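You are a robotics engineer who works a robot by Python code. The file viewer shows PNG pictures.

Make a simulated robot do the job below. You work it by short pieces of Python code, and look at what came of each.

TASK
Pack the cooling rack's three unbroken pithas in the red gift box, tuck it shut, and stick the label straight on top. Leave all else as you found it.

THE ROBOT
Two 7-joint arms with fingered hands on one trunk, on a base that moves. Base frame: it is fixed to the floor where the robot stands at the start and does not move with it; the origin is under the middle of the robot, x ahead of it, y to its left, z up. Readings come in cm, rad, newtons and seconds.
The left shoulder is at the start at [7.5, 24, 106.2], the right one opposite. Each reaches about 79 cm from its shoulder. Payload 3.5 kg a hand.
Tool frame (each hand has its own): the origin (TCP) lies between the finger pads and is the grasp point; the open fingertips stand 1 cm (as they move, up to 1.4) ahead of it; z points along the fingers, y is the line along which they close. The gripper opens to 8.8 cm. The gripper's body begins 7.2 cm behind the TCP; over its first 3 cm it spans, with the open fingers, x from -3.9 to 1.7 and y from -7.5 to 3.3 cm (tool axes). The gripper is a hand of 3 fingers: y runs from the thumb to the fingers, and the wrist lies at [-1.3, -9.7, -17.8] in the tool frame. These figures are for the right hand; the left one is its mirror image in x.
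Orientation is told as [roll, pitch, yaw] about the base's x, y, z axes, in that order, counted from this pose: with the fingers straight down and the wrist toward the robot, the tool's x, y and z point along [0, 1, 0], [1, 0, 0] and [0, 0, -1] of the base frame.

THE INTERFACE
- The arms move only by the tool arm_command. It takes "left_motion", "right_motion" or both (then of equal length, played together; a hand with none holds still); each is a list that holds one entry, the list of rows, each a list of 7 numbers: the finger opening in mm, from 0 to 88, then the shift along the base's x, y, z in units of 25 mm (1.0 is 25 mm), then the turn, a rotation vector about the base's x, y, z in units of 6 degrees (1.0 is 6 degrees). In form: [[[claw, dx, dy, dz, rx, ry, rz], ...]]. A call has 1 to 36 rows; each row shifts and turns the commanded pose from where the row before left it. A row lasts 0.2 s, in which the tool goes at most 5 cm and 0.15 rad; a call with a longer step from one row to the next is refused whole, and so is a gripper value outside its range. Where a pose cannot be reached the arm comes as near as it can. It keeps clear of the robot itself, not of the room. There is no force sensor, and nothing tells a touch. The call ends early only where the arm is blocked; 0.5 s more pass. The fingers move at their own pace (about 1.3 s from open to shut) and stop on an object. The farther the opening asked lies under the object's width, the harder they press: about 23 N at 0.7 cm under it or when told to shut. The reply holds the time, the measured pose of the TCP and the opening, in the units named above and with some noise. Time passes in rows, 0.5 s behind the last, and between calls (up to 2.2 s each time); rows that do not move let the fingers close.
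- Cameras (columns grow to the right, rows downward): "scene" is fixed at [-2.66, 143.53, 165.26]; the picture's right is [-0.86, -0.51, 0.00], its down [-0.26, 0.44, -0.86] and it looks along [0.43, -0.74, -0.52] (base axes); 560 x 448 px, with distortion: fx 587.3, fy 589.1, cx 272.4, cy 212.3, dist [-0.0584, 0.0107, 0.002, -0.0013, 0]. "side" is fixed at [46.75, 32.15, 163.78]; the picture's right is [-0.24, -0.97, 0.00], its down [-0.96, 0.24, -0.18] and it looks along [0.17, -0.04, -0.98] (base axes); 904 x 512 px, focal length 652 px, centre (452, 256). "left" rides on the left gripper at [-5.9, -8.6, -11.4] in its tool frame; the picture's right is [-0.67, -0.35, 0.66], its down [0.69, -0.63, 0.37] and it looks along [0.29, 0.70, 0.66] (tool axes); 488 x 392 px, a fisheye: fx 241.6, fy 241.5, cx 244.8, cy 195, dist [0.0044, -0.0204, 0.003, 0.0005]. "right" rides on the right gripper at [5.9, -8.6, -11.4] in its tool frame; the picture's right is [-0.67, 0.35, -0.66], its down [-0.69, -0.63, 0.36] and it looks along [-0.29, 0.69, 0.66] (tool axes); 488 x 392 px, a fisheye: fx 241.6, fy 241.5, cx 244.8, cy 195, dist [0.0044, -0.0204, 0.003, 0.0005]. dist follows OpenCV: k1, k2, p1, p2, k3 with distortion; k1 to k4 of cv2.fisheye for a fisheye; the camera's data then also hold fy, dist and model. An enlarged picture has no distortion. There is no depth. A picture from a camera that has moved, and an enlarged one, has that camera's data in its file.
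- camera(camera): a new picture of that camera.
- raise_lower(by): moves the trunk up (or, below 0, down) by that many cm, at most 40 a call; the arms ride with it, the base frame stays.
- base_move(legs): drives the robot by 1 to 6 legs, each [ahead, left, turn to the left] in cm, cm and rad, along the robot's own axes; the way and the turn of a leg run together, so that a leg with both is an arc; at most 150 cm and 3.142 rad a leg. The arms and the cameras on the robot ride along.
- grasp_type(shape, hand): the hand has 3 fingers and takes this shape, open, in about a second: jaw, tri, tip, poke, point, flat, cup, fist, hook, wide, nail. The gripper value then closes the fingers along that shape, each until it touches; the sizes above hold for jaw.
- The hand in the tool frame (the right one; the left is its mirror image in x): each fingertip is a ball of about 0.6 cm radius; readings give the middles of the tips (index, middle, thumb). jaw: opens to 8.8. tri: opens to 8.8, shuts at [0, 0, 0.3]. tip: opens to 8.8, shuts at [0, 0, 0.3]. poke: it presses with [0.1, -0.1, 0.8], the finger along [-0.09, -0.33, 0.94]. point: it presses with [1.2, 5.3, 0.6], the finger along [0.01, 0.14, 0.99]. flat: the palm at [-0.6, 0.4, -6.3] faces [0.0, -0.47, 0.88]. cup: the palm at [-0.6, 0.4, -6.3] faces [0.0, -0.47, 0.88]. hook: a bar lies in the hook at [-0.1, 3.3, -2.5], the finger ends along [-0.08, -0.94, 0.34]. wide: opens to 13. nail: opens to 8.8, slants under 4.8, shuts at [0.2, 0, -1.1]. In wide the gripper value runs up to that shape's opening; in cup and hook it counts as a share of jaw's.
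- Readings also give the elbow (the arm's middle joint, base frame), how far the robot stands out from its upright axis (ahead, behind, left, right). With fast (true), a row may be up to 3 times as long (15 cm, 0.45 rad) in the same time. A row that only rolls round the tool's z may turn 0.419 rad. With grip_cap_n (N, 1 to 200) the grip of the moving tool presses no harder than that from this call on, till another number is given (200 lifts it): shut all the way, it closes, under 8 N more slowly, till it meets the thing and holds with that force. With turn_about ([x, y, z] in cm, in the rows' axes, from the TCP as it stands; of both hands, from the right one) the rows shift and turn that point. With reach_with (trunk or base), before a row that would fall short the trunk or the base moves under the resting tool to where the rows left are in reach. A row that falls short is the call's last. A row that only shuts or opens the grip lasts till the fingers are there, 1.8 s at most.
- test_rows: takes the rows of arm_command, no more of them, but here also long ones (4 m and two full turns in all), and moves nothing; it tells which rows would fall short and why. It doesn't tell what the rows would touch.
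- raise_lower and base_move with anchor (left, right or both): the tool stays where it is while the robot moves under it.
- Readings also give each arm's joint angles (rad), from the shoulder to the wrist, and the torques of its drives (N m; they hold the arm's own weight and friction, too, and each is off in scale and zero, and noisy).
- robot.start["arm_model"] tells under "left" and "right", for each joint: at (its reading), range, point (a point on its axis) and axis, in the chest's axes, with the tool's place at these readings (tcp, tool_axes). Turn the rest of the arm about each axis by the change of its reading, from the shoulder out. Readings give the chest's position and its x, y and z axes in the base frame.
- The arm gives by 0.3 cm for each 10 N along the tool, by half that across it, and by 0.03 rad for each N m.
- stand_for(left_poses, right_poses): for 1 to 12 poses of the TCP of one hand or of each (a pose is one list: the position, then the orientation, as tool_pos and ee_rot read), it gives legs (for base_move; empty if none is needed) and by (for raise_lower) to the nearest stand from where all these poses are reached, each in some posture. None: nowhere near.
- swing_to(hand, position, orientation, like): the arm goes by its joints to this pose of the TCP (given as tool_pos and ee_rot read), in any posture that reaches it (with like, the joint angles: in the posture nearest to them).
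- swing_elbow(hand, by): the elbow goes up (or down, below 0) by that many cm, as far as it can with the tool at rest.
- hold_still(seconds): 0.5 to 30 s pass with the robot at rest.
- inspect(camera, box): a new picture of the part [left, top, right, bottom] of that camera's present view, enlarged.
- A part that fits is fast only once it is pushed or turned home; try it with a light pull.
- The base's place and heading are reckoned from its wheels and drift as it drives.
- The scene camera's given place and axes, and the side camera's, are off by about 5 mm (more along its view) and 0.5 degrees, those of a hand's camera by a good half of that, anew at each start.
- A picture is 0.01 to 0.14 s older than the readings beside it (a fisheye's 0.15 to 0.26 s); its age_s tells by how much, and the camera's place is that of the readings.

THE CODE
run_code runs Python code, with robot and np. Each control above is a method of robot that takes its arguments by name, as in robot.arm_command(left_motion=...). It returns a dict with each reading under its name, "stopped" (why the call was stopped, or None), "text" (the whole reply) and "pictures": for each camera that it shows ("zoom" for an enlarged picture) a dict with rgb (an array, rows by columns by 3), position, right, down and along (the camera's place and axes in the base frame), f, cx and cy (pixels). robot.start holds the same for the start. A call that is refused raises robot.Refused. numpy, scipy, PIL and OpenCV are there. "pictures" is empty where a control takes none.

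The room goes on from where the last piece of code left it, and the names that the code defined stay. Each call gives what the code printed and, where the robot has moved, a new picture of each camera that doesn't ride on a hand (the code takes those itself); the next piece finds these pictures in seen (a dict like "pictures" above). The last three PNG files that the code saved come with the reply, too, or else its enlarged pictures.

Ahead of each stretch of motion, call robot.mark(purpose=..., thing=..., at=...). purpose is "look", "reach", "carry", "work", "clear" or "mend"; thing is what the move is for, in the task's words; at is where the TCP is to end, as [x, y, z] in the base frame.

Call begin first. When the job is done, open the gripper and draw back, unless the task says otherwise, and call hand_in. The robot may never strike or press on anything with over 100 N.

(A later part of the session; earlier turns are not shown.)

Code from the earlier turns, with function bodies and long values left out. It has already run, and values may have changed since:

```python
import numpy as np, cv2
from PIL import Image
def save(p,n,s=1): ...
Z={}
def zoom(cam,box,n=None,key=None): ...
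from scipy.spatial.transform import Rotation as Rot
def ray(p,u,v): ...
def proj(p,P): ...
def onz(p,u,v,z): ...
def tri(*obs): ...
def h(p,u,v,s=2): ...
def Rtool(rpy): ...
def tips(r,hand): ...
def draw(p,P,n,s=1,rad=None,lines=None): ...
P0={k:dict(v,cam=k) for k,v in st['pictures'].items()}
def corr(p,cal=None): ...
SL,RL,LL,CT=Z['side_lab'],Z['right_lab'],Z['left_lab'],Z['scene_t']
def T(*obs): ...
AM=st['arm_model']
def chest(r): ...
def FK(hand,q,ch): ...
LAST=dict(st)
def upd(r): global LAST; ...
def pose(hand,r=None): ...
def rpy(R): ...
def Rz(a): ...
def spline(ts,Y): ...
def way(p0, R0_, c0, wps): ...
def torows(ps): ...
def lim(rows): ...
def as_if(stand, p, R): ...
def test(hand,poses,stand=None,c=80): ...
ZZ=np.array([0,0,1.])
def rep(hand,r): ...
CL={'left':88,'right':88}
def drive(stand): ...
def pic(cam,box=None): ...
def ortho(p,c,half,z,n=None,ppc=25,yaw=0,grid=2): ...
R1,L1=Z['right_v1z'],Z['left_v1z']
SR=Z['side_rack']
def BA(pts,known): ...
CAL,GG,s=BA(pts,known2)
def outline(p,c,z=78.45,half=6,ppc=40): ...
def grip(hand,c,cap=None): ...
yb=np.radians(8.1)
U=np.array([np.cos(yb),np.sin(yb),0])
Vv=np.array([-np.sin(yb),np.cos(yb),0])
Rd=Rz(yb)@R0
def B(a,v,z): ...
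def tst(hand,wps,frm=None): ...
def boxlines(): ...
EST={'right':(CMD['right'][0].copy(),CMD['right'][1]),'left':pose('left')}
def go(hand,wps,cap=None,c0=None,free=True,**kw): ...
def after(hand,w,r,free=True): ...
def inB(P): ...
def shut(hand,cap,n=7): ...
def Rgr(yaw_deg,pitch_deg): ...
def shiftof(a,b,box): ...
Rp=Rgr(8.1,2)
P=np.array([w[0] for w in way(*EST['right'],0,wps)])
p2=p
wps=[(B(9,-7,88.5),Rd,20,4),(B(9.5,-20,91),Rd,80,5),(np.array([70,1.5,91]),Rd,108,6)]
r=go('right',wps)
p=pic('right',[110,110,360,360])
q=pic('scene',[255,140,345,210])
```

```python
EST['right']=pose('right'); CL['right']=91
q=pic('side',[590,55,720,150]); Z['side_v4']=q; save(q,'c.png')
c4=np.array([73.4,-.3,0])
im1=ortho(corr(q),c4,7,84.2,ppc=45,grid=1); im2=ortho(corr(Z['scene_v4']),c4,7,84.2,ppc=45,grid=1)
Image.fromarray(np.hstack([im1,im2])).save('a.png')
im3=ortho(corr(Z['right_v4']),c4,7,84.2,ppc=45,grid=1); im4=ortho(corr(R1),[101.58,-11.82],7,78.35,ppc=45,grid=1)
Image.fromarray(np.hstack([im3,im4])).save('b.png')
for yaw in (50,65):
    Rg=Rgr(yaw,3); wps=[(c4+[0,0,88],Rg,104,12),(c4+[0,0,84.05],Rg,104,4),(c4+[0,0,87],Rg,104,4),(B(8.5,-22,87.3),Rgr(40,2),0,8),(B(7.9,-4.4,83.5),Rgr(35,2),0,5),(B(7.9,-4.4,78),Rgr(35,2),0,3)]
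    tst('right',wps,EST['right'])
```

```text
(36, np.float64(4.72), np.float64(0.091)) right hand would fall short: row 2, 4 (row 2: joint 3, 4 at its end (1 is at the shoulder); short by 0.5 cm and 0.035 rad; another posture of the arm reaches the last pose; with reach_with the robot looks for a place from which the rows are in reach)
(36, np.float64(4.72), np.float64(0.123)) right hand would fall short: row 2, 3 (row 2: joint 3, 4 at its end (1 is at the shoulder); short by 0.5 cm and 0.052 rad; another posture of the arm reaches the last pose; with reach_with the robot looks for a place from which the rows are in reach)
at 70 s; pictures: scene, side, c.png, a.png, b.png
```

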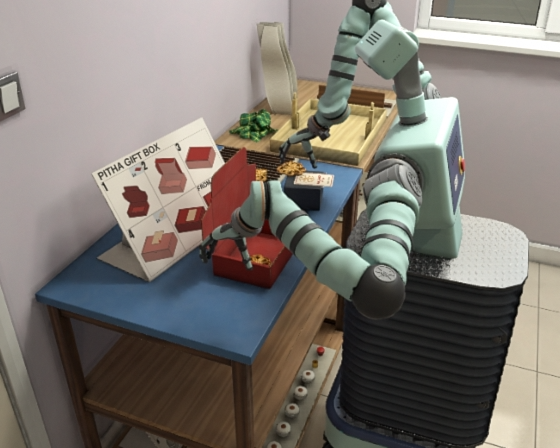

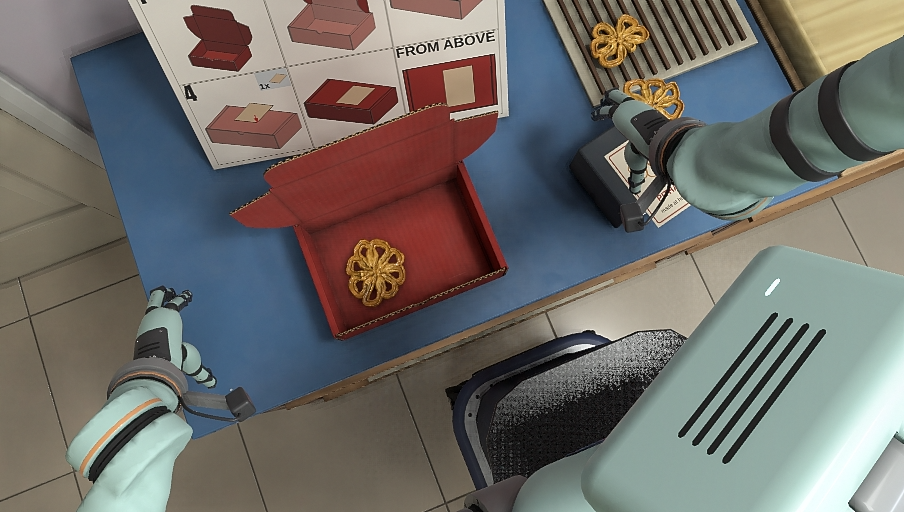

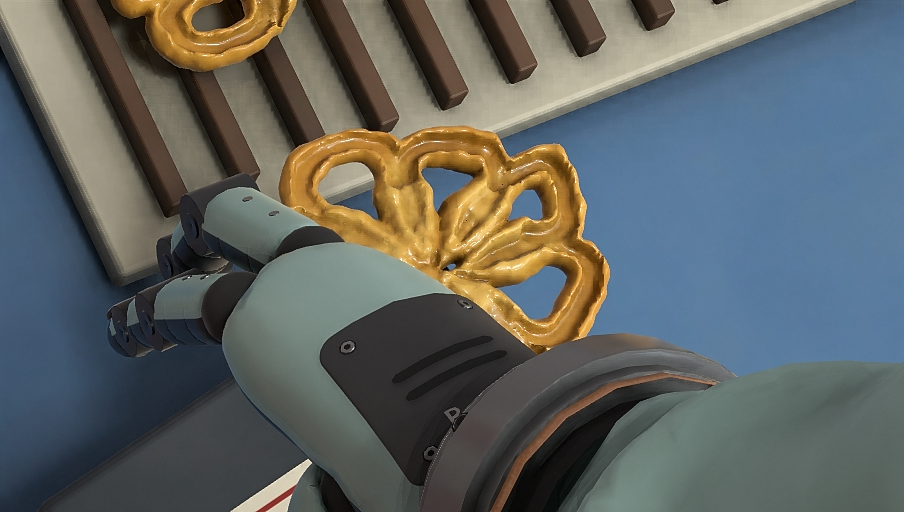

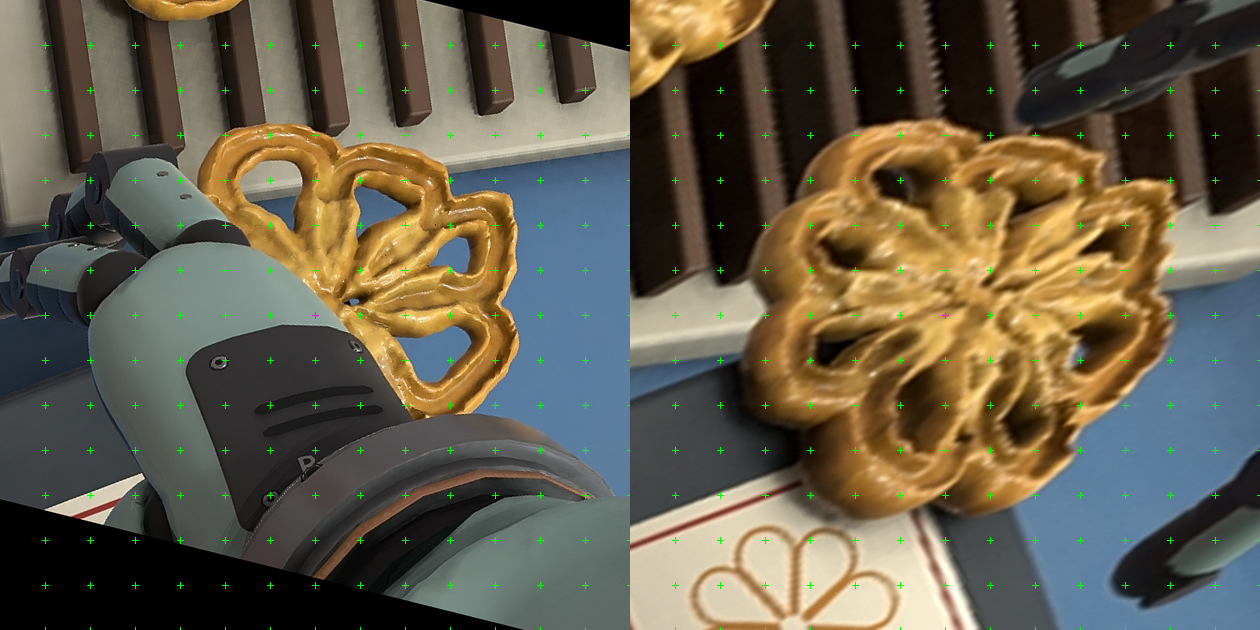

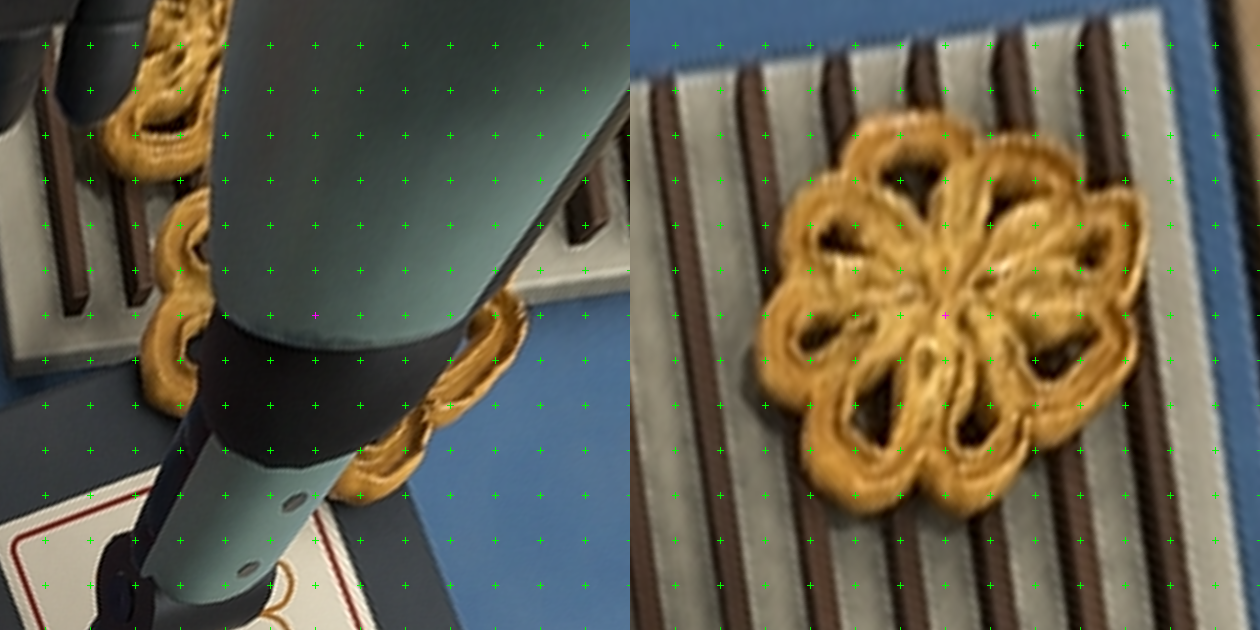

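```python
def ok(hand,wps,frm=None,pr=True):
    rows=torows(way(*(frm or EST[hand]),CL[hand],wps)); t=robot.test_rows(**{hand+'_motion':[rows]})['text'].split('\n')[0]
    if pr: print(lim(rows),t[:170])
    return t.startswith('every')
g=np.array([73.45,-.42,84.05]); Rg=Rgr(60,3)
tail=[(g+[0,0,3.5],Rg,98,6),(g,Rg,96,3),(g+[0,0,3],Rg,0,2),(B(8.5,-22,87.3),Rgr(45,2),0,6),(B(7.9,-4.4,83.5),Rgr(35,2),0,5),(B(7.9,-4.4,78),Rgr(35,2),0,3)]
for first in ([72,5,89.5,10],[73,4,89,15],[74,3,89,20],[71,7,88.5,8]):
    ok('right',[(np.array(first[:3],float),Rgr(first[3],1),96,5)]+tail)
print(FK('right',LAST['right_joint angles'],chest(LAST))[2])
```

```text
(30, np.float64(4.63), np.float64(0.208)) right hand would fall short: row 16 (row 16: joint 3, 7 at its end (1 is at the shoulder); short by 0.5 cm and 0.0 rad; another posture of the arm reaches the last pose; 
(30, np.float64(4.63), np.float64(0.184)) right hand would fall short: row 16 (row 16: joint 3, 7 at its end (1 is at the shoulder); short by 0.4 cm and 0.0 rad; another posture of the arm reaches the last pose; 
(30, np.float64(4.63), np.float64(0.16)) right hand would fall short: row 16 (row 16: joint 3, 7 at its end (1 is at the shoulder); short by 0.5 cm and 0.0 rad; another posture of the arm reaches the last pose; 
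(30, np.float64(4.63), np.float64(0.219)) right hand would fall short: row 16 (row 16: joint 3, 7 at its end (1 is at the shoulder); short by 0.5 cm and 0.0 rad; another posture of the arm reaches the last pose; 
[[ 35.48  -2.8  105.9 ]
 [ 37.68  -8.12 109.39]
 [ 41.99  -8.43 117.33]
 [ 54.12  -7.45 134.78]
 [ 56.95  -2.7  126.94]
 [ 57.67   4.58 108.93]
 [ 60.92   5.05 104.52]]
at 70 s; pictures: scene, side
```

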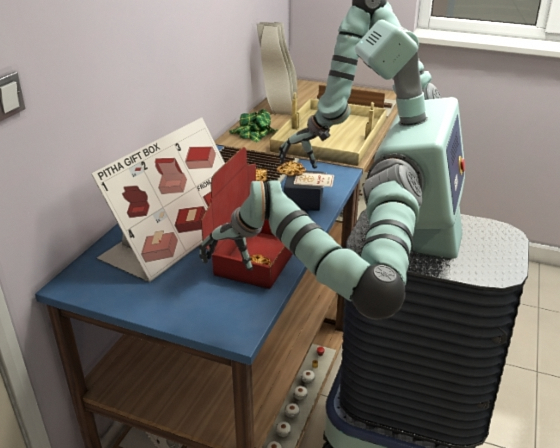

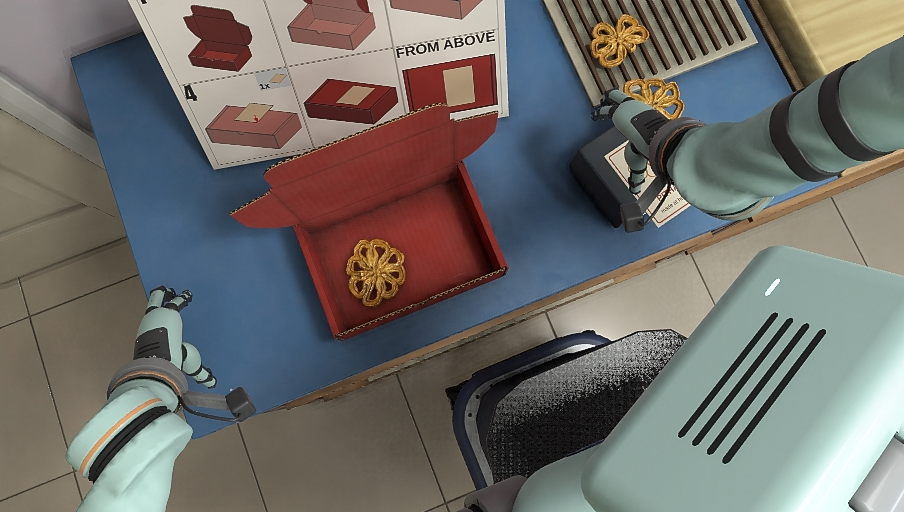

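```python
LO={h_:np.array(AM[h_]['range'])[:,0] for h_ in AM};HI={h_:np.array(AM[h_]['range'])[:,1] for h_ in AM}
def _rot(a,t):
    K=np.array([[0,-a[2],a[1]],[a[2],0,-a[0]],[-a[1],a[0],0]]); return np.eye(3)+np.sin(t)*K+(1-np.cos(t))*K@K
_AM={h_:(np.array(AM[h_]['axis'])/np.linalg.norm(AM[h_]['axis'],axis=1)[:,None],np.array(AM[h_]['point']),np.array(AM[h_]['at']),np.array(AM[h_]['tcp']),np.array(AM[h_]['tool_axes']).T) for h_ in AM}
def FK(hand,q,ch):
    ax,pt,at,tcp,Ta=_AM[hand]; R=np.eye(3); t=np.zeros(3); P=np.zeros((7,3));A=np.zeros((7,3))
    for i in range(7):
        P[i]=R@pt[i]+t;A[i]=R@ax[i]; Ri=_rot(ax[i],q[i]-at[i]); t=R@(pt[i]-Ri@pt[i])+t;R=R@Ri
    c,Rc=ch; return c+Rc@(R@tcp+t),Rc@R@Ta,c+P@Rc.T,A@Rc.T
def IK(hand,p,R,q0,ch,ez=None,it=60,clip=True):
    q=np.array(q0,float)
    for k in range(it):
        pp,RR,P,A=FK(hand,q,ch)
        e=np.r_[(p-pp)/20,Rot.from_matrix(R@RR.T).as_rotvec()]
        J=np.vstack([np.cross(A,pp-P).T/20,A.T])
        if ez is not None:
            Je=np.cross(A,P[3]-P)[:,2]/20; Je[3:]=0; J=np.vstack([J,Je]); e=np.r_[e,(ez-P[3,2])/20]
        if np.abs(e).max()<2e-3: return q,P,True
        dq=J.T@np.linalg.solve(J@J.T+1e-3*np.eye(len(e)),e); dq*=min(1,.4/np.abs(dq).max()); q=q+dq
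        if clip: q=np.clip(q,LO[hand],HI[hand])
    return q,P,False
def marg(hand,q): return np.minimum(q-LO[hand],HI[hand]-q).min()
ch=chest(LAST); qn=np.array(LAST['right_joint angles'])
for name,(p_,R_) in dict(now=pose('right'),pre=(g+[0,0,3.5],Rg),grasp=(g,Rg),mid=(B(8.5,-22,87.3),Rgr(45,2)),place=(B(7.9,-4.4,78),Rgr(35,2))).items():
    print(name)
    for ez in (100,108,116,124,130):
        q,P,s_=IK('right',p_,R_,[2,1.2,-2,2.1,-2,1,-2.3],ch,ez,clip=False)
        if s_: print('  ',ez,q,round(marg('right',q),2),P[3])
```

```text
now
   100 [ 1.28  0.91 -0.82  2.51 -3.27  2.55 -2.61] -0.41 [ 65.12 -21.51 100.  ]
   108 [ 1.56  1.07 -1.12  2.52 -2.88  2.13 -2.14] -0.01 [ 65.4  -22.81 108.01]
   116 [ 1.92  1.14 -1.52  2.53 -2.65  1.77 -1.8 ] -0.01 [ 64.46 -22.08 116.  ]
   124 [ 2.33  1.09 -1.97  2.52 -2.49  1.42 -1.5 ] -0.01 [ 62.19 -18.99 124.  ]
   130 [ 2.63  0.94 -2.29  2.51 -2.41  1.1  -1.22] 0.0 [ 59.08 -14.27 130.  ]
pre
   100 [ 0.74  1.31 -0.4   2.21 -2.08  1.24 -3.43] -0.42 [ 53.87 -34.03 100.  ]
   108 [ 1.08  1.54 -0.87  2.23 -1.88  0.89 -3.27] -0.27 [ 54.26 -34.54 108.  ]
   116 [ 1.9   1.61 -1.86  2.24 -1.73  0.54 -3.15] -0.15 [ 55.   -32.53 116.  ]
   124 [ 2.52  1.38 -2.65  2.22 -1.42  0.13 -3.13] -0.13 [ 56.26 -27.21 124.  ]
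   130 [ 2.7   1.   -3.01  2.21 -1.5  -0.36 -2.63] -0.45 [ 57.7 -17.8 130. ]
grasp
   100 [ 0.73  1.33 -0.52  2.2  -2.1   1.1  -3.39] -0.38 [ 53.52 -34.25 100.  ]
   108 [ 1.15  1.53 -1.08  2.22 -1.94  0.75 -3.2 ] -0.2 [ 54.84 -34.19 108.01]
   116 [ 1.94  1.54 -2.03  2.22 -1.87  0.4  -2.98] 0.02 [ 56.55 -31.41 116.  ]
   124 [ 2.45  1.25 -2.72  2.2  -3.97  0.08 -0.56] -1.11 [ 58.8  -24.48 123.98]
mid
   100 [ 1.26  0.97 -0.97  2.46 -2.81  1.69 -2.6 ] 0.05 [ 64.4  -22.92 100.  ]
   108 [ 1.58  1.08 -1.32  2.47 -2.7   1.41 -2.29] 0.04 [ 65.32 -22.96 108.  ]
   116 [ 1.96  1.1  -1.73  2.47 -2.66  1.14 -1.97] 0.04 [ 65.07 -20.86 116.  ]
   124 [ 2.34  0.97 -2.15  2.46 -2.73  0.87 -1.55] 0.05 [ 63.34 -15.98 124.  ]
   130 [ 2.62  0.74 -2.47  2.45 -3.    0.67 -0.96] -0.14 [ 59.96  -8.7  130.  ]
place
   100 [ 1.58  0.33 -1.49  1.91 -3.06  1.68 -2.08] -0.19 [ 67.44  -2.34 100.  ]
   108 [ 1.87  0.32 -1.74  1.91 -2.83  1.43 -1.72] 0.03 [ 67.68   0.5  108.  ]
   116 [ 2.19  0.22 -2.    1.91 -2.64  1.11 -1.31] 0.22 [ 64.51   5.43 116.  ]
at 70 s; pictures: none, as the robot has not moved
```

```python
def ch_at(stand,dz=0):
    x,y,hh=LAST['robot x, y, heading']; c,Rc=chest(LAST); Q=Rz(stand[2]-hh)
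    return Q@(c-[x,y,0])+[stand[0],stand[1],dz],Q@Rc
def Rzy(z,y):
    z=np.array(z,float);z/=np.linalg.norm(z);y=np.array(y,float);y-=z*(y@z);y/=np.linalg.norm(y);return np.c_[np.cross(y,z),y,z]
def wrap(a): return (a+np.pi)%(2*np.pi)-np.pi
def sols(hand,p_,R_,ch,ezs=(92,100,108,116,124)):
    out=[]
    for ez in ezs:
        q0=[1.6,1.1,-1.5,2.0,-2,1,-2.3] if hand=='right' else [-0.4,1.2,.9,2.1,1.7,-1.4,1.]
        q,P,s_=IK(hand,p_,R_,q0,ch,ez,clip=False,it=100)
        if not s_: continue
        q=wrap(q); q2=q.copy(); q2[4]+=np.pi;q2[5]*=-1;q2[6]+=np.pi; q2,P2,s2=IK(hand,p_,R_,wrap(q2),ch,ez,clip=False); q2=wrap(q2)
        a,b=(q,q2) if q[5]>0 else (q2,q)
        out.append(f"   ez{ez} q1-4 {a[:4]} A {a[4:]} m{marg(hand,a):.2f} | B {b[4:]} m{marg(hand,b):.2f}")
    print('\n'.join(out))
stand2=[10,27.4,yb]; ch2=ch_at(stand2)
ul=np.array([np.cos(np.radians(20.5)),np.sin(np.radians(20.5)),0])
tests=dict(flap0=(B(0,-14.3,92),Rzy(Vv,U)),flap60=(B(4,-10,92),Rzy(Vv*.5+U*.866,U*.5-Vv*.866)),labFingersUp=(np.array([60.2,-.2,83.7]),Rzy(ul,ZZ)),labThumbUp=(np.array([60.2,-.2,83.7]),Rzy(ul,-ZZ)),
  putFingersUp=(B(12,0,85),Rzy(U-.25*ZZ,ZZ)),putThumbUp=(B(12,0,85),Rzy(U-.25*ZZ,-ZZ)),front0=(B(0,0,101.5),Rd),front90=(B(4,0,97.5),Rzy(U,ZZ)))
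for k,(p_,R_) in tests.items(): print(k); sols('right',p_,R_,ch2,(92,104,116))
```

```text
flap0
   ez92 q1-4 [ 0.81  0.96 -0.6   1.56] A [-0.61  0.43  3.04] m-0.04 | B [ 2.75 -0.43  0.12] m0.11
   ez104 q1-4 [ 1.34  1.2  -1.49  1.58] A [0.87 0.61 1.84] m0.93 | B [-1.96 -0.61 -0.99] m0.91
   ez116 q1-4 [ 2.08  0.78 -2.81  1.56] A [1.42 1.54 1.42] m-0.25 | B [-0.81 -1.55 -0.81] m-0.26
flap60
   ez92 q1-4 [ 1.06  0.78 -1.18  2.1 ] A [ 1.96  1.94 -0.64] m0.42 | B [ 0.08 -1.94 -2.52] m0.42
   ez104 q1-4 [ 1.58  0.83 -1.76  2.1 ] A [ 2.08  2.25 -0.35] m0.41 | B [ 0.55 -2.25 -1.87] m0.41
   ez116 q1-4 [ 2.12  0.53 -2.38  2.08] A [2.54 2.27 0.29] m0.18 | B [ 1.04 -2.27 -1.21] m0.18
labFingersUp
   ez92 q1-4 [ 0.11  1.17 -0.69  1.81] A [ 0.72  1.57 -0.82] m0.70 | B [-1.5  -1.57 -3.03] m-0.03
labThumbUp
   ez92 q1-4 [-0.2   1.05  0.13  2.38] A [-2.78  0.96  0.25] m0.09 | B [ 0.87 -0.96 -2.39] m0.13
   ez104 q1-4 [-0.22  1.53 -0.08  2.38] A [-3.07  0.69  1.02] m-0.21 | B [ 0.43 -0.69 -1.76] m0.13
   ez116 q1-4 [ 2.17  1.74 -2.81  2.39] A [2.42 0.78 1.98] m-0.25 | B [-0.32 -0.77 -0.76] m-0.25
putFingersUp
   ez92 q1-4 [ 1.31  0.4  -1.78  1.84] A [ 1.07  2.7  -2.48] m0.16 | B [ 0.22 -2.7   2.96] m0.04
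putThumbUp
   ez92 q1-4 [ 1.25  0.4  -1.1   2.03] A [2.64 2.41 0.59] m0.23 | B [ 1.33 -2.41 -0.71] m0.45
   ez104 q1-4 [ 1.66  0.52 -1.48  2.04] A [-3.06  1.99  1.25] m-0.20 | B [ 1.39 -1.99 -0.57] m0.48
   ez116 q1-4 [ 2.11  0.46 -1.9   2.03] A [-2.63  1.49  1.8 ] m0.24 | B [ 1.38 -1.49 -0.47] m0.48
front0
   ez104 q1-4 [ 1.63  0.37 -0.61  1.4 ] A [ 2.9   2.33 -3.08] m-0.08 | B [-0.51 -1.86  0.42] m-0.27
   ez116 q1-4 [ 2.    0.65 -1.3   1.42] A [-2.45  1.72 -2.44] m0.41 | B [ 1.74 -1.72  1.76] m0.96
front90
   ez92 q1-4 [ 1.23  0.49 -1.34  1.77] A [ 1.34  1.94 -2.1 ] m0.75 | B [-0.54 -1.94  2.31] m0.69
   ez104 q1-4 [ 1.71  0.47 -1.87  1.76] A [ 1.28  2.7  -2.3 ] m0.16 | B [ 0.44 -2.7   3.14] m-0.13
at 70 s; pictures: none, as the robot has not moved
```

```python
def handpts(hand,p,R):
    sx=1 if hand=='right' else -1
    L_=np.array([[0,5.6,.9],[0,-5.6,.9],[-1,6.5,-3],[5.9*sx,-8.6,-10],[-1.3*sx,-9.7,-17.8],[0,0,-7]])
    return p+L_@R.T
for tgt,yaw in (([73.45,-.42,92],60),([76,-4,96],60),([74,-2,94],45)):
  for ez in (108,116):
    q1,P,s_=IK('right',np.array(tgt),Rgr(yaw,3),[1.2,1.5,-1.1,2.2,1.2,-.8,0],ch,ez)
    tr=[FK('right',qn+(q1-qn)*t,ch) for t in np.linspace(0,1,21)]
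    hp=np.array([handpts('right',a[0],a[1]) for a in tr]); T_=np.array([a[0] for a in tr])
    print(tgt,ez,s_,q1,'minz',hp[...,2].min().round(1),'max y',hp[...,1].max().round(1),'min x',hp[...,0].min().round(1)); print(T_[::4].round(0).tolist())
```

```text
[73.45, -0.42, 92] 108 True [ 1.04  1.53 -0.66  2.23  1.89 -1.06  0.37] minz 84.4 max y 28.9 min x 51.1
[[67.0, 7.0, 91.0], [55.0, 18.0, 90.0], [57.0, 26.0, 100.0], [71.0, 23.0, 104.0], [79.0, 10.0, 98.0], [73.0, -0.0, 92.0]]
[73.45, -0.42, 92] 116 True [ 1.84  1.66 -1.62  2.25  1.88 -0.72  0.24] minz 85.3 max y 21.9 min x 55.5
[[67.0, 7.0, 91.0], [59.0, 13.0, 90.0], [61.0, 20.0, 96.0], [71.0, 18.0, 99.0], [78.0, 8.0, 96.0], [73.0, -0.0, 92.0]]
[76, -4, 96] 108 True [ 0.96  1.54 -0.45  2.08  2.12 -1.23  0.24] minz 85.0 max y 30.5 min x 51.3
[[67.0, 7.0, 91.0], [55.0, 19.0, 91.0], [60.0, 28.0, 104.0], [77.0, 21.0, 108.0], [84.0, 6.0, 100.0], [76.0, -4.0, 96.0]]
[76, -4, 96] 116 True [ 1.77  1.73 -1.45  2.11  2.19 -0.89  0.02] minz 86.0 max y 23.4 min x 55.8
[[67.0, 7.0, 91.0], [60.0, 15.0, 91.0], [64.0, 22.0, 99.0], [77.0, 17.0, 104.0], [83.0, 4.0, 99.0], [76.0, -4.0, 96.0]]
[74, -2, 94] 108 True [ 0.96  1.55 -0.5   2.29  1.77 -1.2   0.76] minz 84.6 max y 29.5 min x 50.4
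[[67.0, 7.0, 91.0], [54.0, 18.0, 90.0], [56.0, 27.0, 102.0], [71.0, 22.0, 107.0], [79.0, 9.0, 100.0], [74.0, -2.0, 94.0]]
[74, -2, 94] 116 True [ 1.78  1.72 -1.48  2.31  1.7  -0.85  0.7 ] minz 85.7 max y 22.9 min x 55.1
[[67.0, 7.0, 91.0], [59.0, 14.0, 90.0], [61.0, 20.0, 97.0], [71.0, 18.0, 102.0], [78.0, 8.0, 99.0], [74.0, -2.0, 94.0]]
at 70 s; pictures: none, as the robot has not moved
```

```python
for yaw in (52,55):
  Rg=Rgr(yaw,3)
  for first in ([73,4,89,15],):
    ok('right',[(np.array(first[:3],float),Rgr(first[3],1),96,5),(g+[0,0,3],Rg,98,8),(g,Rg,96,4),(g+[0,0,1.5],Rgr(yaw-3,3),0,3),(np.array([70.5,6,86.8]),Rgr(40,3),0,4),(B(8.5,-20,87),Rgr(30,2),0,4),(B(7.9,-4.4,83.5),Rgr(25,2),0,5),(B(7.9,-4.4,78),Rgr(25,2),0,3)])
for yaw in (52,55):
  for ez in (112,116,120):
    q,P,s_=IK('right',g,Rgr(yaw,3),[2,1.2,-2,2.1,-2,1,-2.3],ch,ez,clip=False); print(yaw,ez,q)
```

```text
(36, np.float64(4.12), np.float64(0.113)) every row is in reach
(36, np.float64(4.12), np.float64(0.122)) every row is in reach
52 112 [ 1.53  1.57 -1.53  2.28 -2.17  0.63 -2.76]
52 116 [ 1.94  1.54 -2.03  2.27 -2.23  0.47 -2.56]
52 120 [ 2.26  1.43 -2.42  2.26 -2.45  0.3  -2.18]
55 112 [ 1.53  1.57 -1.53  2.26 -2.07  0.61 -2.88]
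55 116 [ 1.94  1.54 -2.03  2.26 -2.11  0.43 -2.7 ]
55 120 [ 2.26  1.43 -2.42  2.24 -2.29  0.25 -2.35]
at 70 s; pictures: scene, side
```

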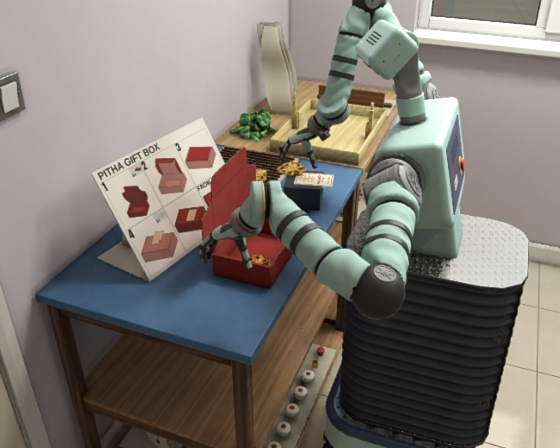

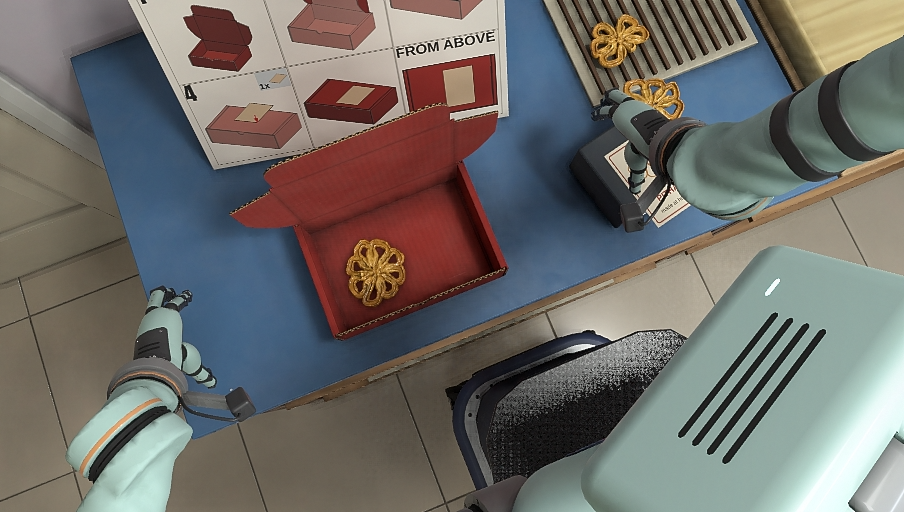

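```python
Rg=Rgr(55,3)
wps=[(np.array([73,4,89.5]),Rgr(15,1),96,5),(g+[0,0,3.3],Rg,98,9)]
assert ok('right',wps)
r=go('right',wps); print(r['right_fingertips'])
p=pic('right',[120,120,350,350]); Z['right_v5']=p; draw(corr(p),np.vstack([tips(LAST,'right'),tips(LAST,'right')-[0,0,3.3]]),'a.png',2,.6)
ortho(corr(p),g,7,84.15,'b.png',ppc=55,grid=1,yaw=np.radians(55))
q=pic('scene',[255,140,345,210]); draw(corr(q),tips(LAST,'right'),'c.png',1.8,.6)
```

```text
(14, np.float64(1.92), np.float64(0.107)) every row is in reach
right stopped None pos [73.35 -0.53 87.46] err [-0.1  -0.11  0.11] roterr [ 0.28 -0.06 -0.16] w 9.43 q [ 2.49  1.46 -2.57  2.27 -1.95  0.24 -2.62]
[[0.51, 5.33, -0.05], [-0.92, 5.36, 0.13], [0.0, -5.51, -0.14]]
at 73 s; pictures: scene, side, a.png, b.png, c.png
```

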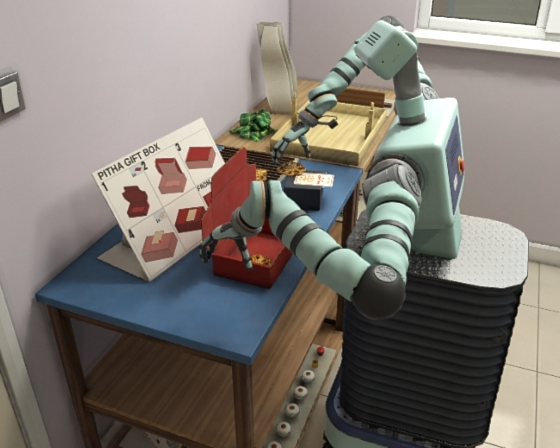

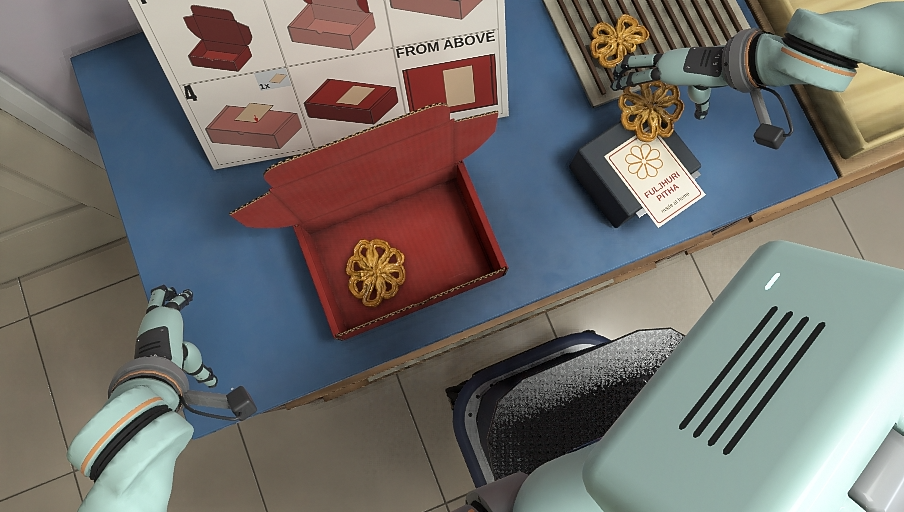

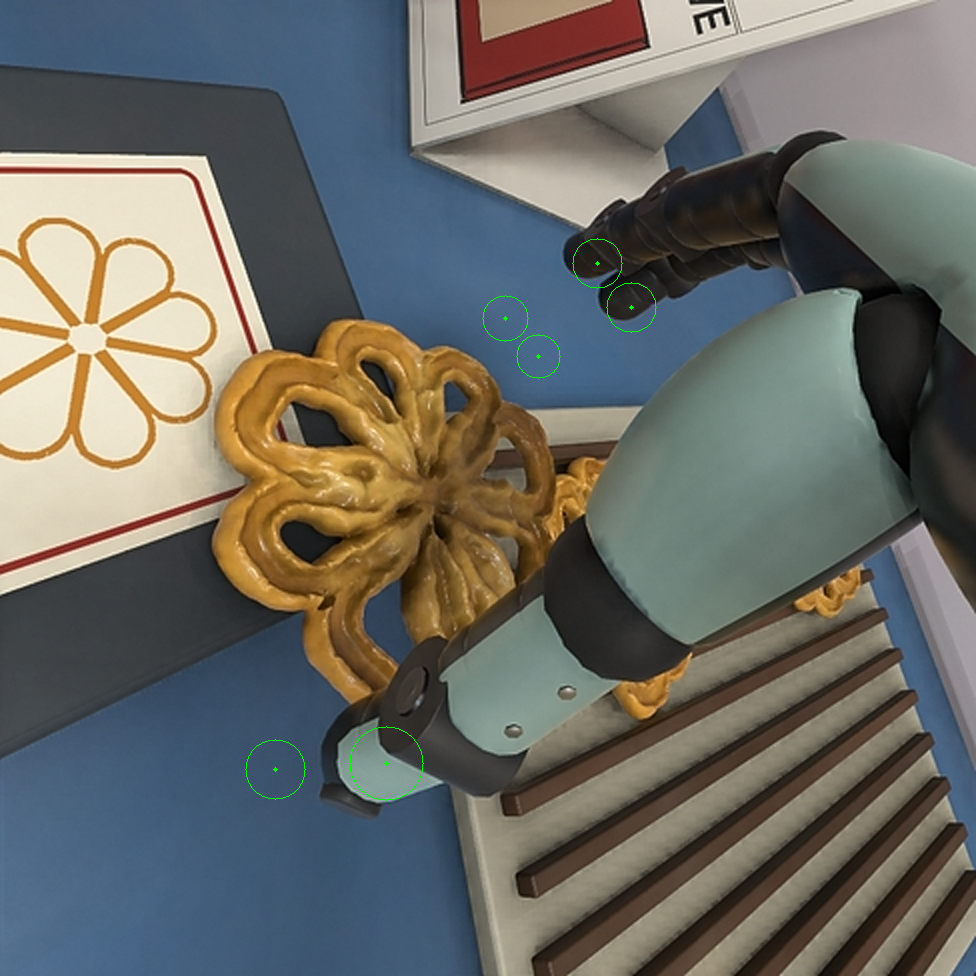

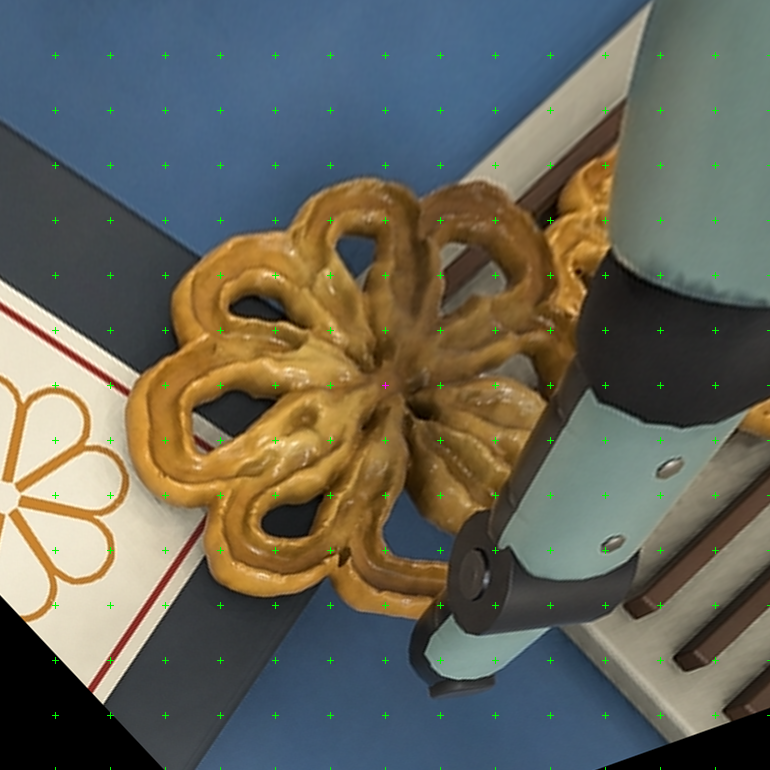

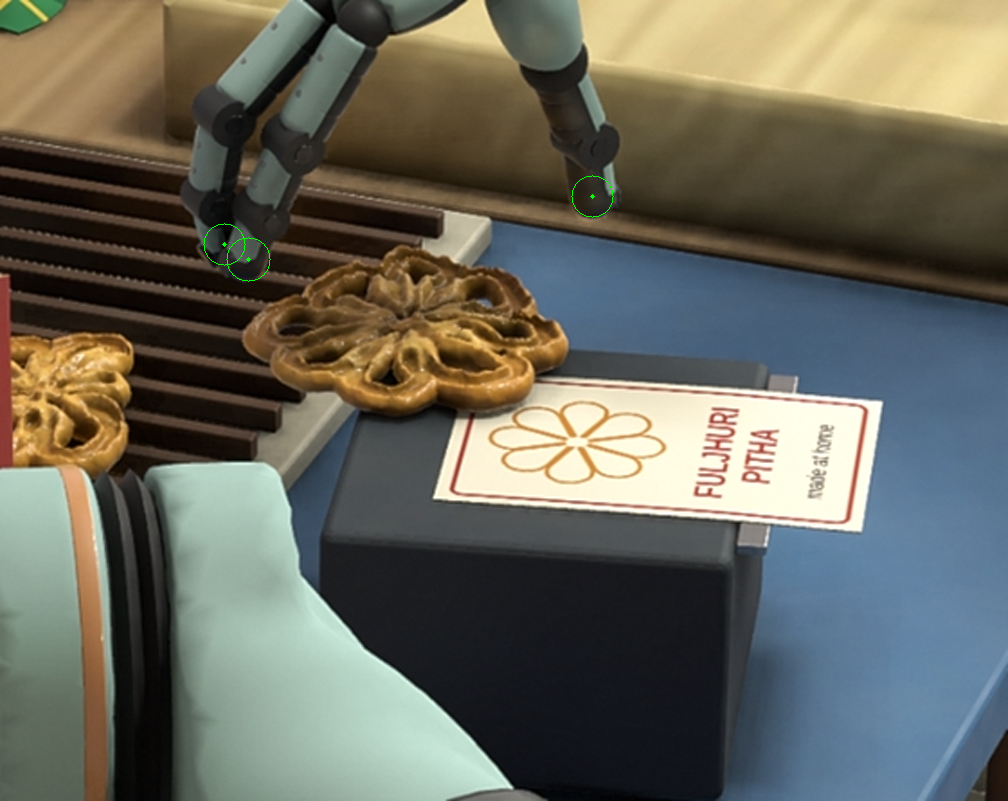

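```python
q=pic('side',[595,65,715,155]); Z['side_v5']=q
im1=ortho(corr(q),g,6,84.15,ppc=55,grid=1,yaw=np.radians(55)); im2=ortho(corr(p),g,6,84.15,ppc=55,grid=1,yaw=np.radians(55))
Image.fromarray(np.hstack([im1,im2])).save('a.png')
```

```text
at 73 s; pictures: a.png
```

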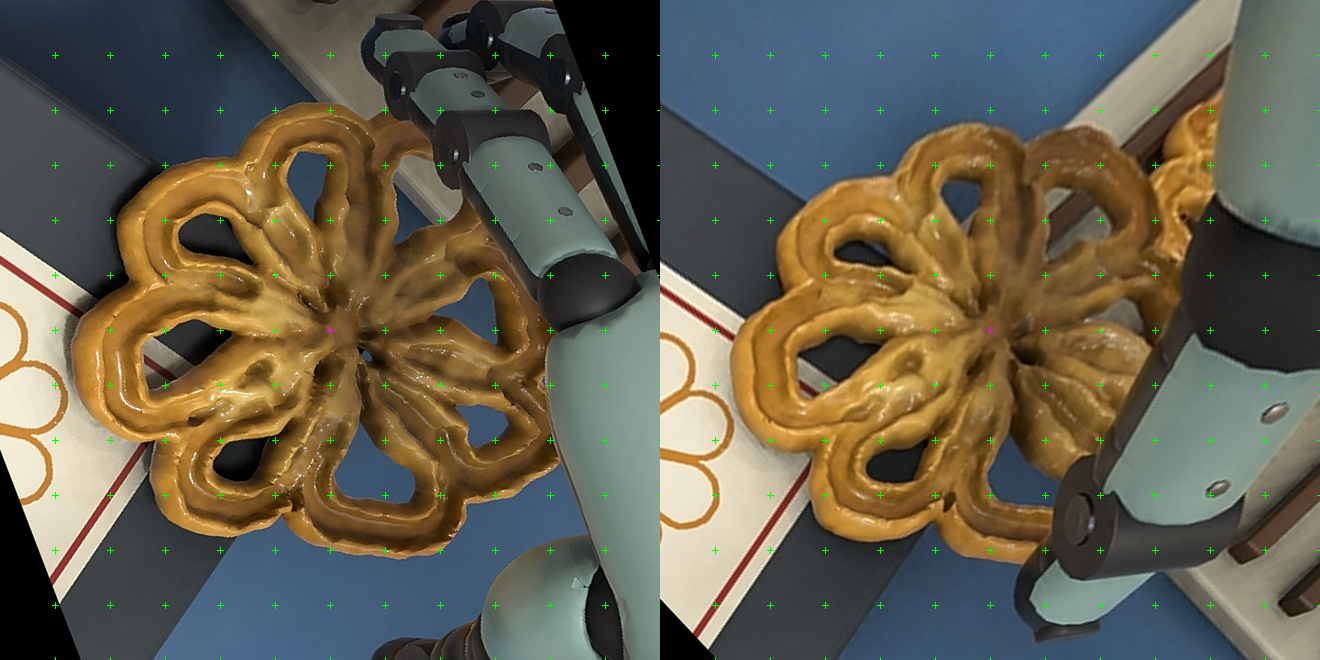

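```python
Q=Rz(np.radians(55))
ol=np.array([(368,122),(345,105),(315,101),(280,112),(250,135),(236,156),(190,163),(150,180),(120,215),(116,245),(128,283),(95,305),(74,345),(76,395),(105,432),(150,443),(160,500),(195,533),(245,537),(288,513),(310,540),(360,553),(420,556),(455,545),(466,503)],float)
W=g*[1,1,0]+np.c_[6-ol[:,1]/55,6-ol[:,0]/55,np.full(len(ol),84.15)]@Q.T
sq=corr(q); cs=corr(pic('scene',[272,152,312,184]))
im=cv2.resize(cs['rgb'],None,fx=2,fy=2,interpolation=cv2.INTER_CUBIC)
for z,col in((83.6,(0,255,0)),(84.1,(0,200,255)),(84.6,(255,0,255))):
    Wz=np.array([onz(sq,*proj(sq,w)[0],z) for w in W]); cv2.polylines(im,[np.round(proj(cs,Wz)*2).astype(np.int32)],False,col,1)
for k in('lab far L','flower'): cv2.circle(im,tuple(np.round(proj(cs,GG[k])[0]*2).astype(int)),3,(255,0,0),-1)
Image.fromarray(im).save('a.png')
```

```text
at 73 s; pictures: a.png
```

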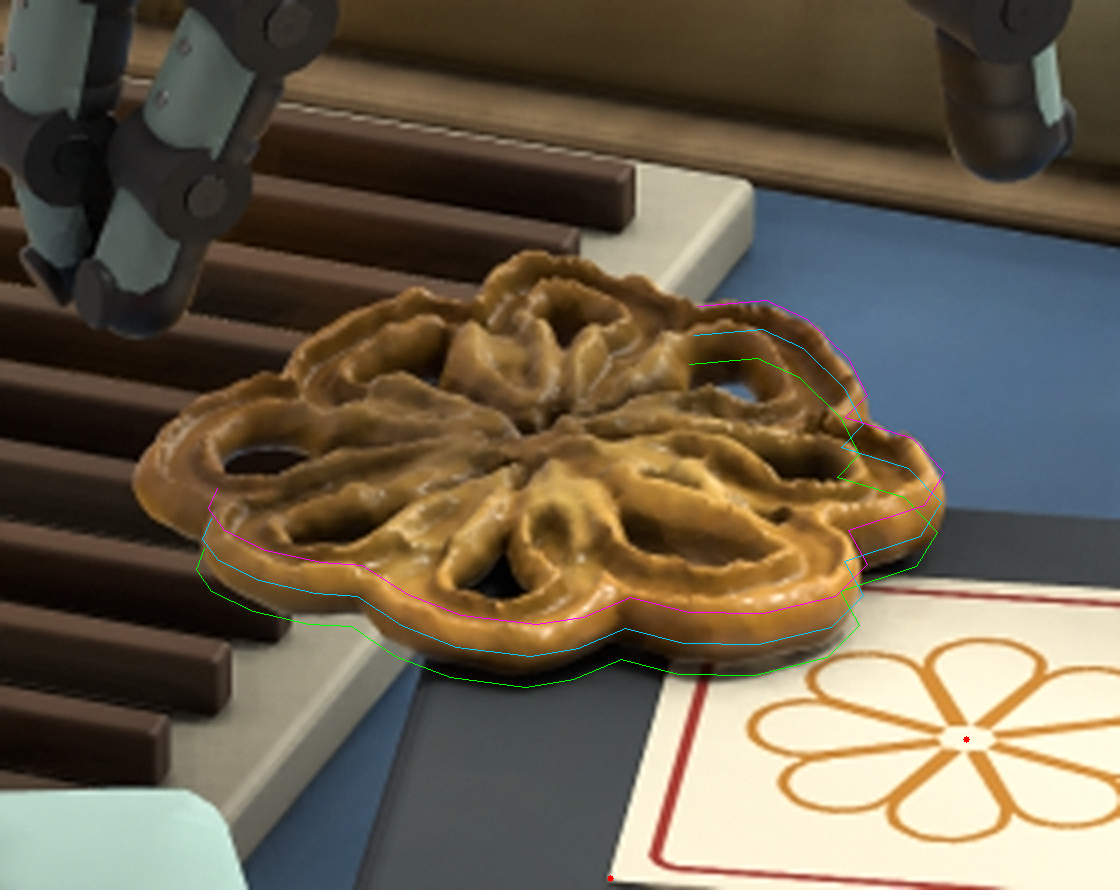

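```python
q=pic('side',[595,40,735,140]); tp=tips(LAST,'right'); draw(corr(q),np.vstack([tp,tp-[0,0,3.3]]),'a.png',1,.6)
print(T(h(Z['right_v5'],207,156),(SL,330,226)),GG['lab far L']); print(T(h(Z['right_v5'],87,340),(SL,466,243)),GG['flower']); print(T(h(Z['right_v5'],412,150),(P0['side'],509,116)),GG['card BR'])
print(T(h(Z['right_v5'],512,802),(SR,199,416)),GG['bar1'])
print(corr(Z['right_v5'])['position'])
```

```text
(array([68.68,  6.93, 83.49]), array([0.06, 0.06])) [68.69  6.95 83.7 ]
(array([66.81,  2.15, 83.49]), array([0.06, 0.06])) [66.81  2.28 83.74]
(array([79.64, 16.11, 76.26]), array([0.06, 0.06])) [79.54 16.15 76.6 ]
(array([85.03, -4.84, 68.53]), array([4.26, 4.26])) [79.31  2.59 77.96]
[63.35 -4.28 98.04]
at 73 s; pictures: a.png
```

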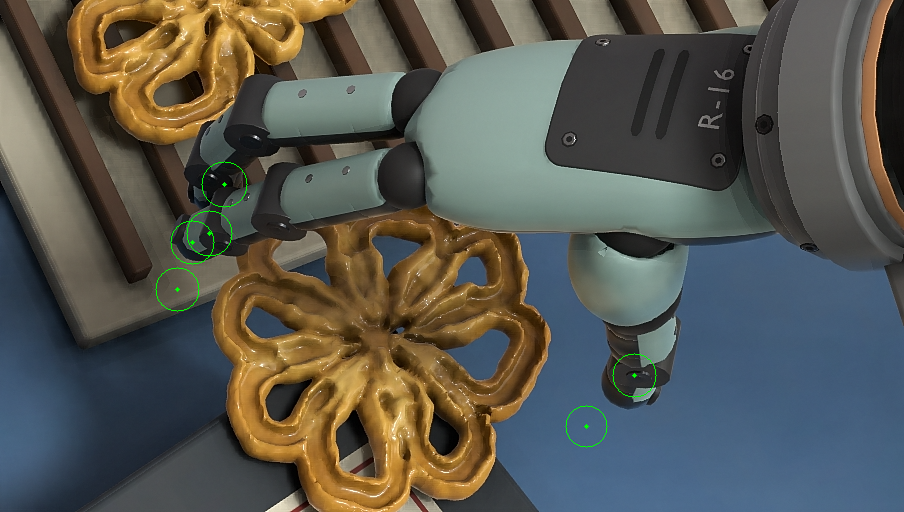

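```python
g=np.array([73.45,-.45,83.95])
wps=[(g+[0,0,1.6],Rg,98,3),(g,Rg,97,4)]; assert ok('right',wps)
r=go('right',wps)
q=pic('side',[595,40,735,140]); draw(corr(q),tips(LAST,'right'),'b.png',1,.6)
q=pic('scene',[265,140,325,190]); draw(corr(q),tips(LAST,'right'),'c.png',1.8,.6)
p=pic('right',[130,130,340,340]); draw(corr(p),tips(LAST,'right'),'a.png',2,.6)
```

```text
(7, np.float64(0.78), np.float64(0.001)) every row is in reach
right stopped None pos [73.39 -0.54 84.06] err [-0.06 -0.09  0.11] roterr [ 0.35  0.03 -0.16] w 9.43 q [ 2.21  1.49 -2.36  2.26 -2.22  0.29 -2.47]
at 75 s; pictures: scene, side, b.png, c.png, a.png
```

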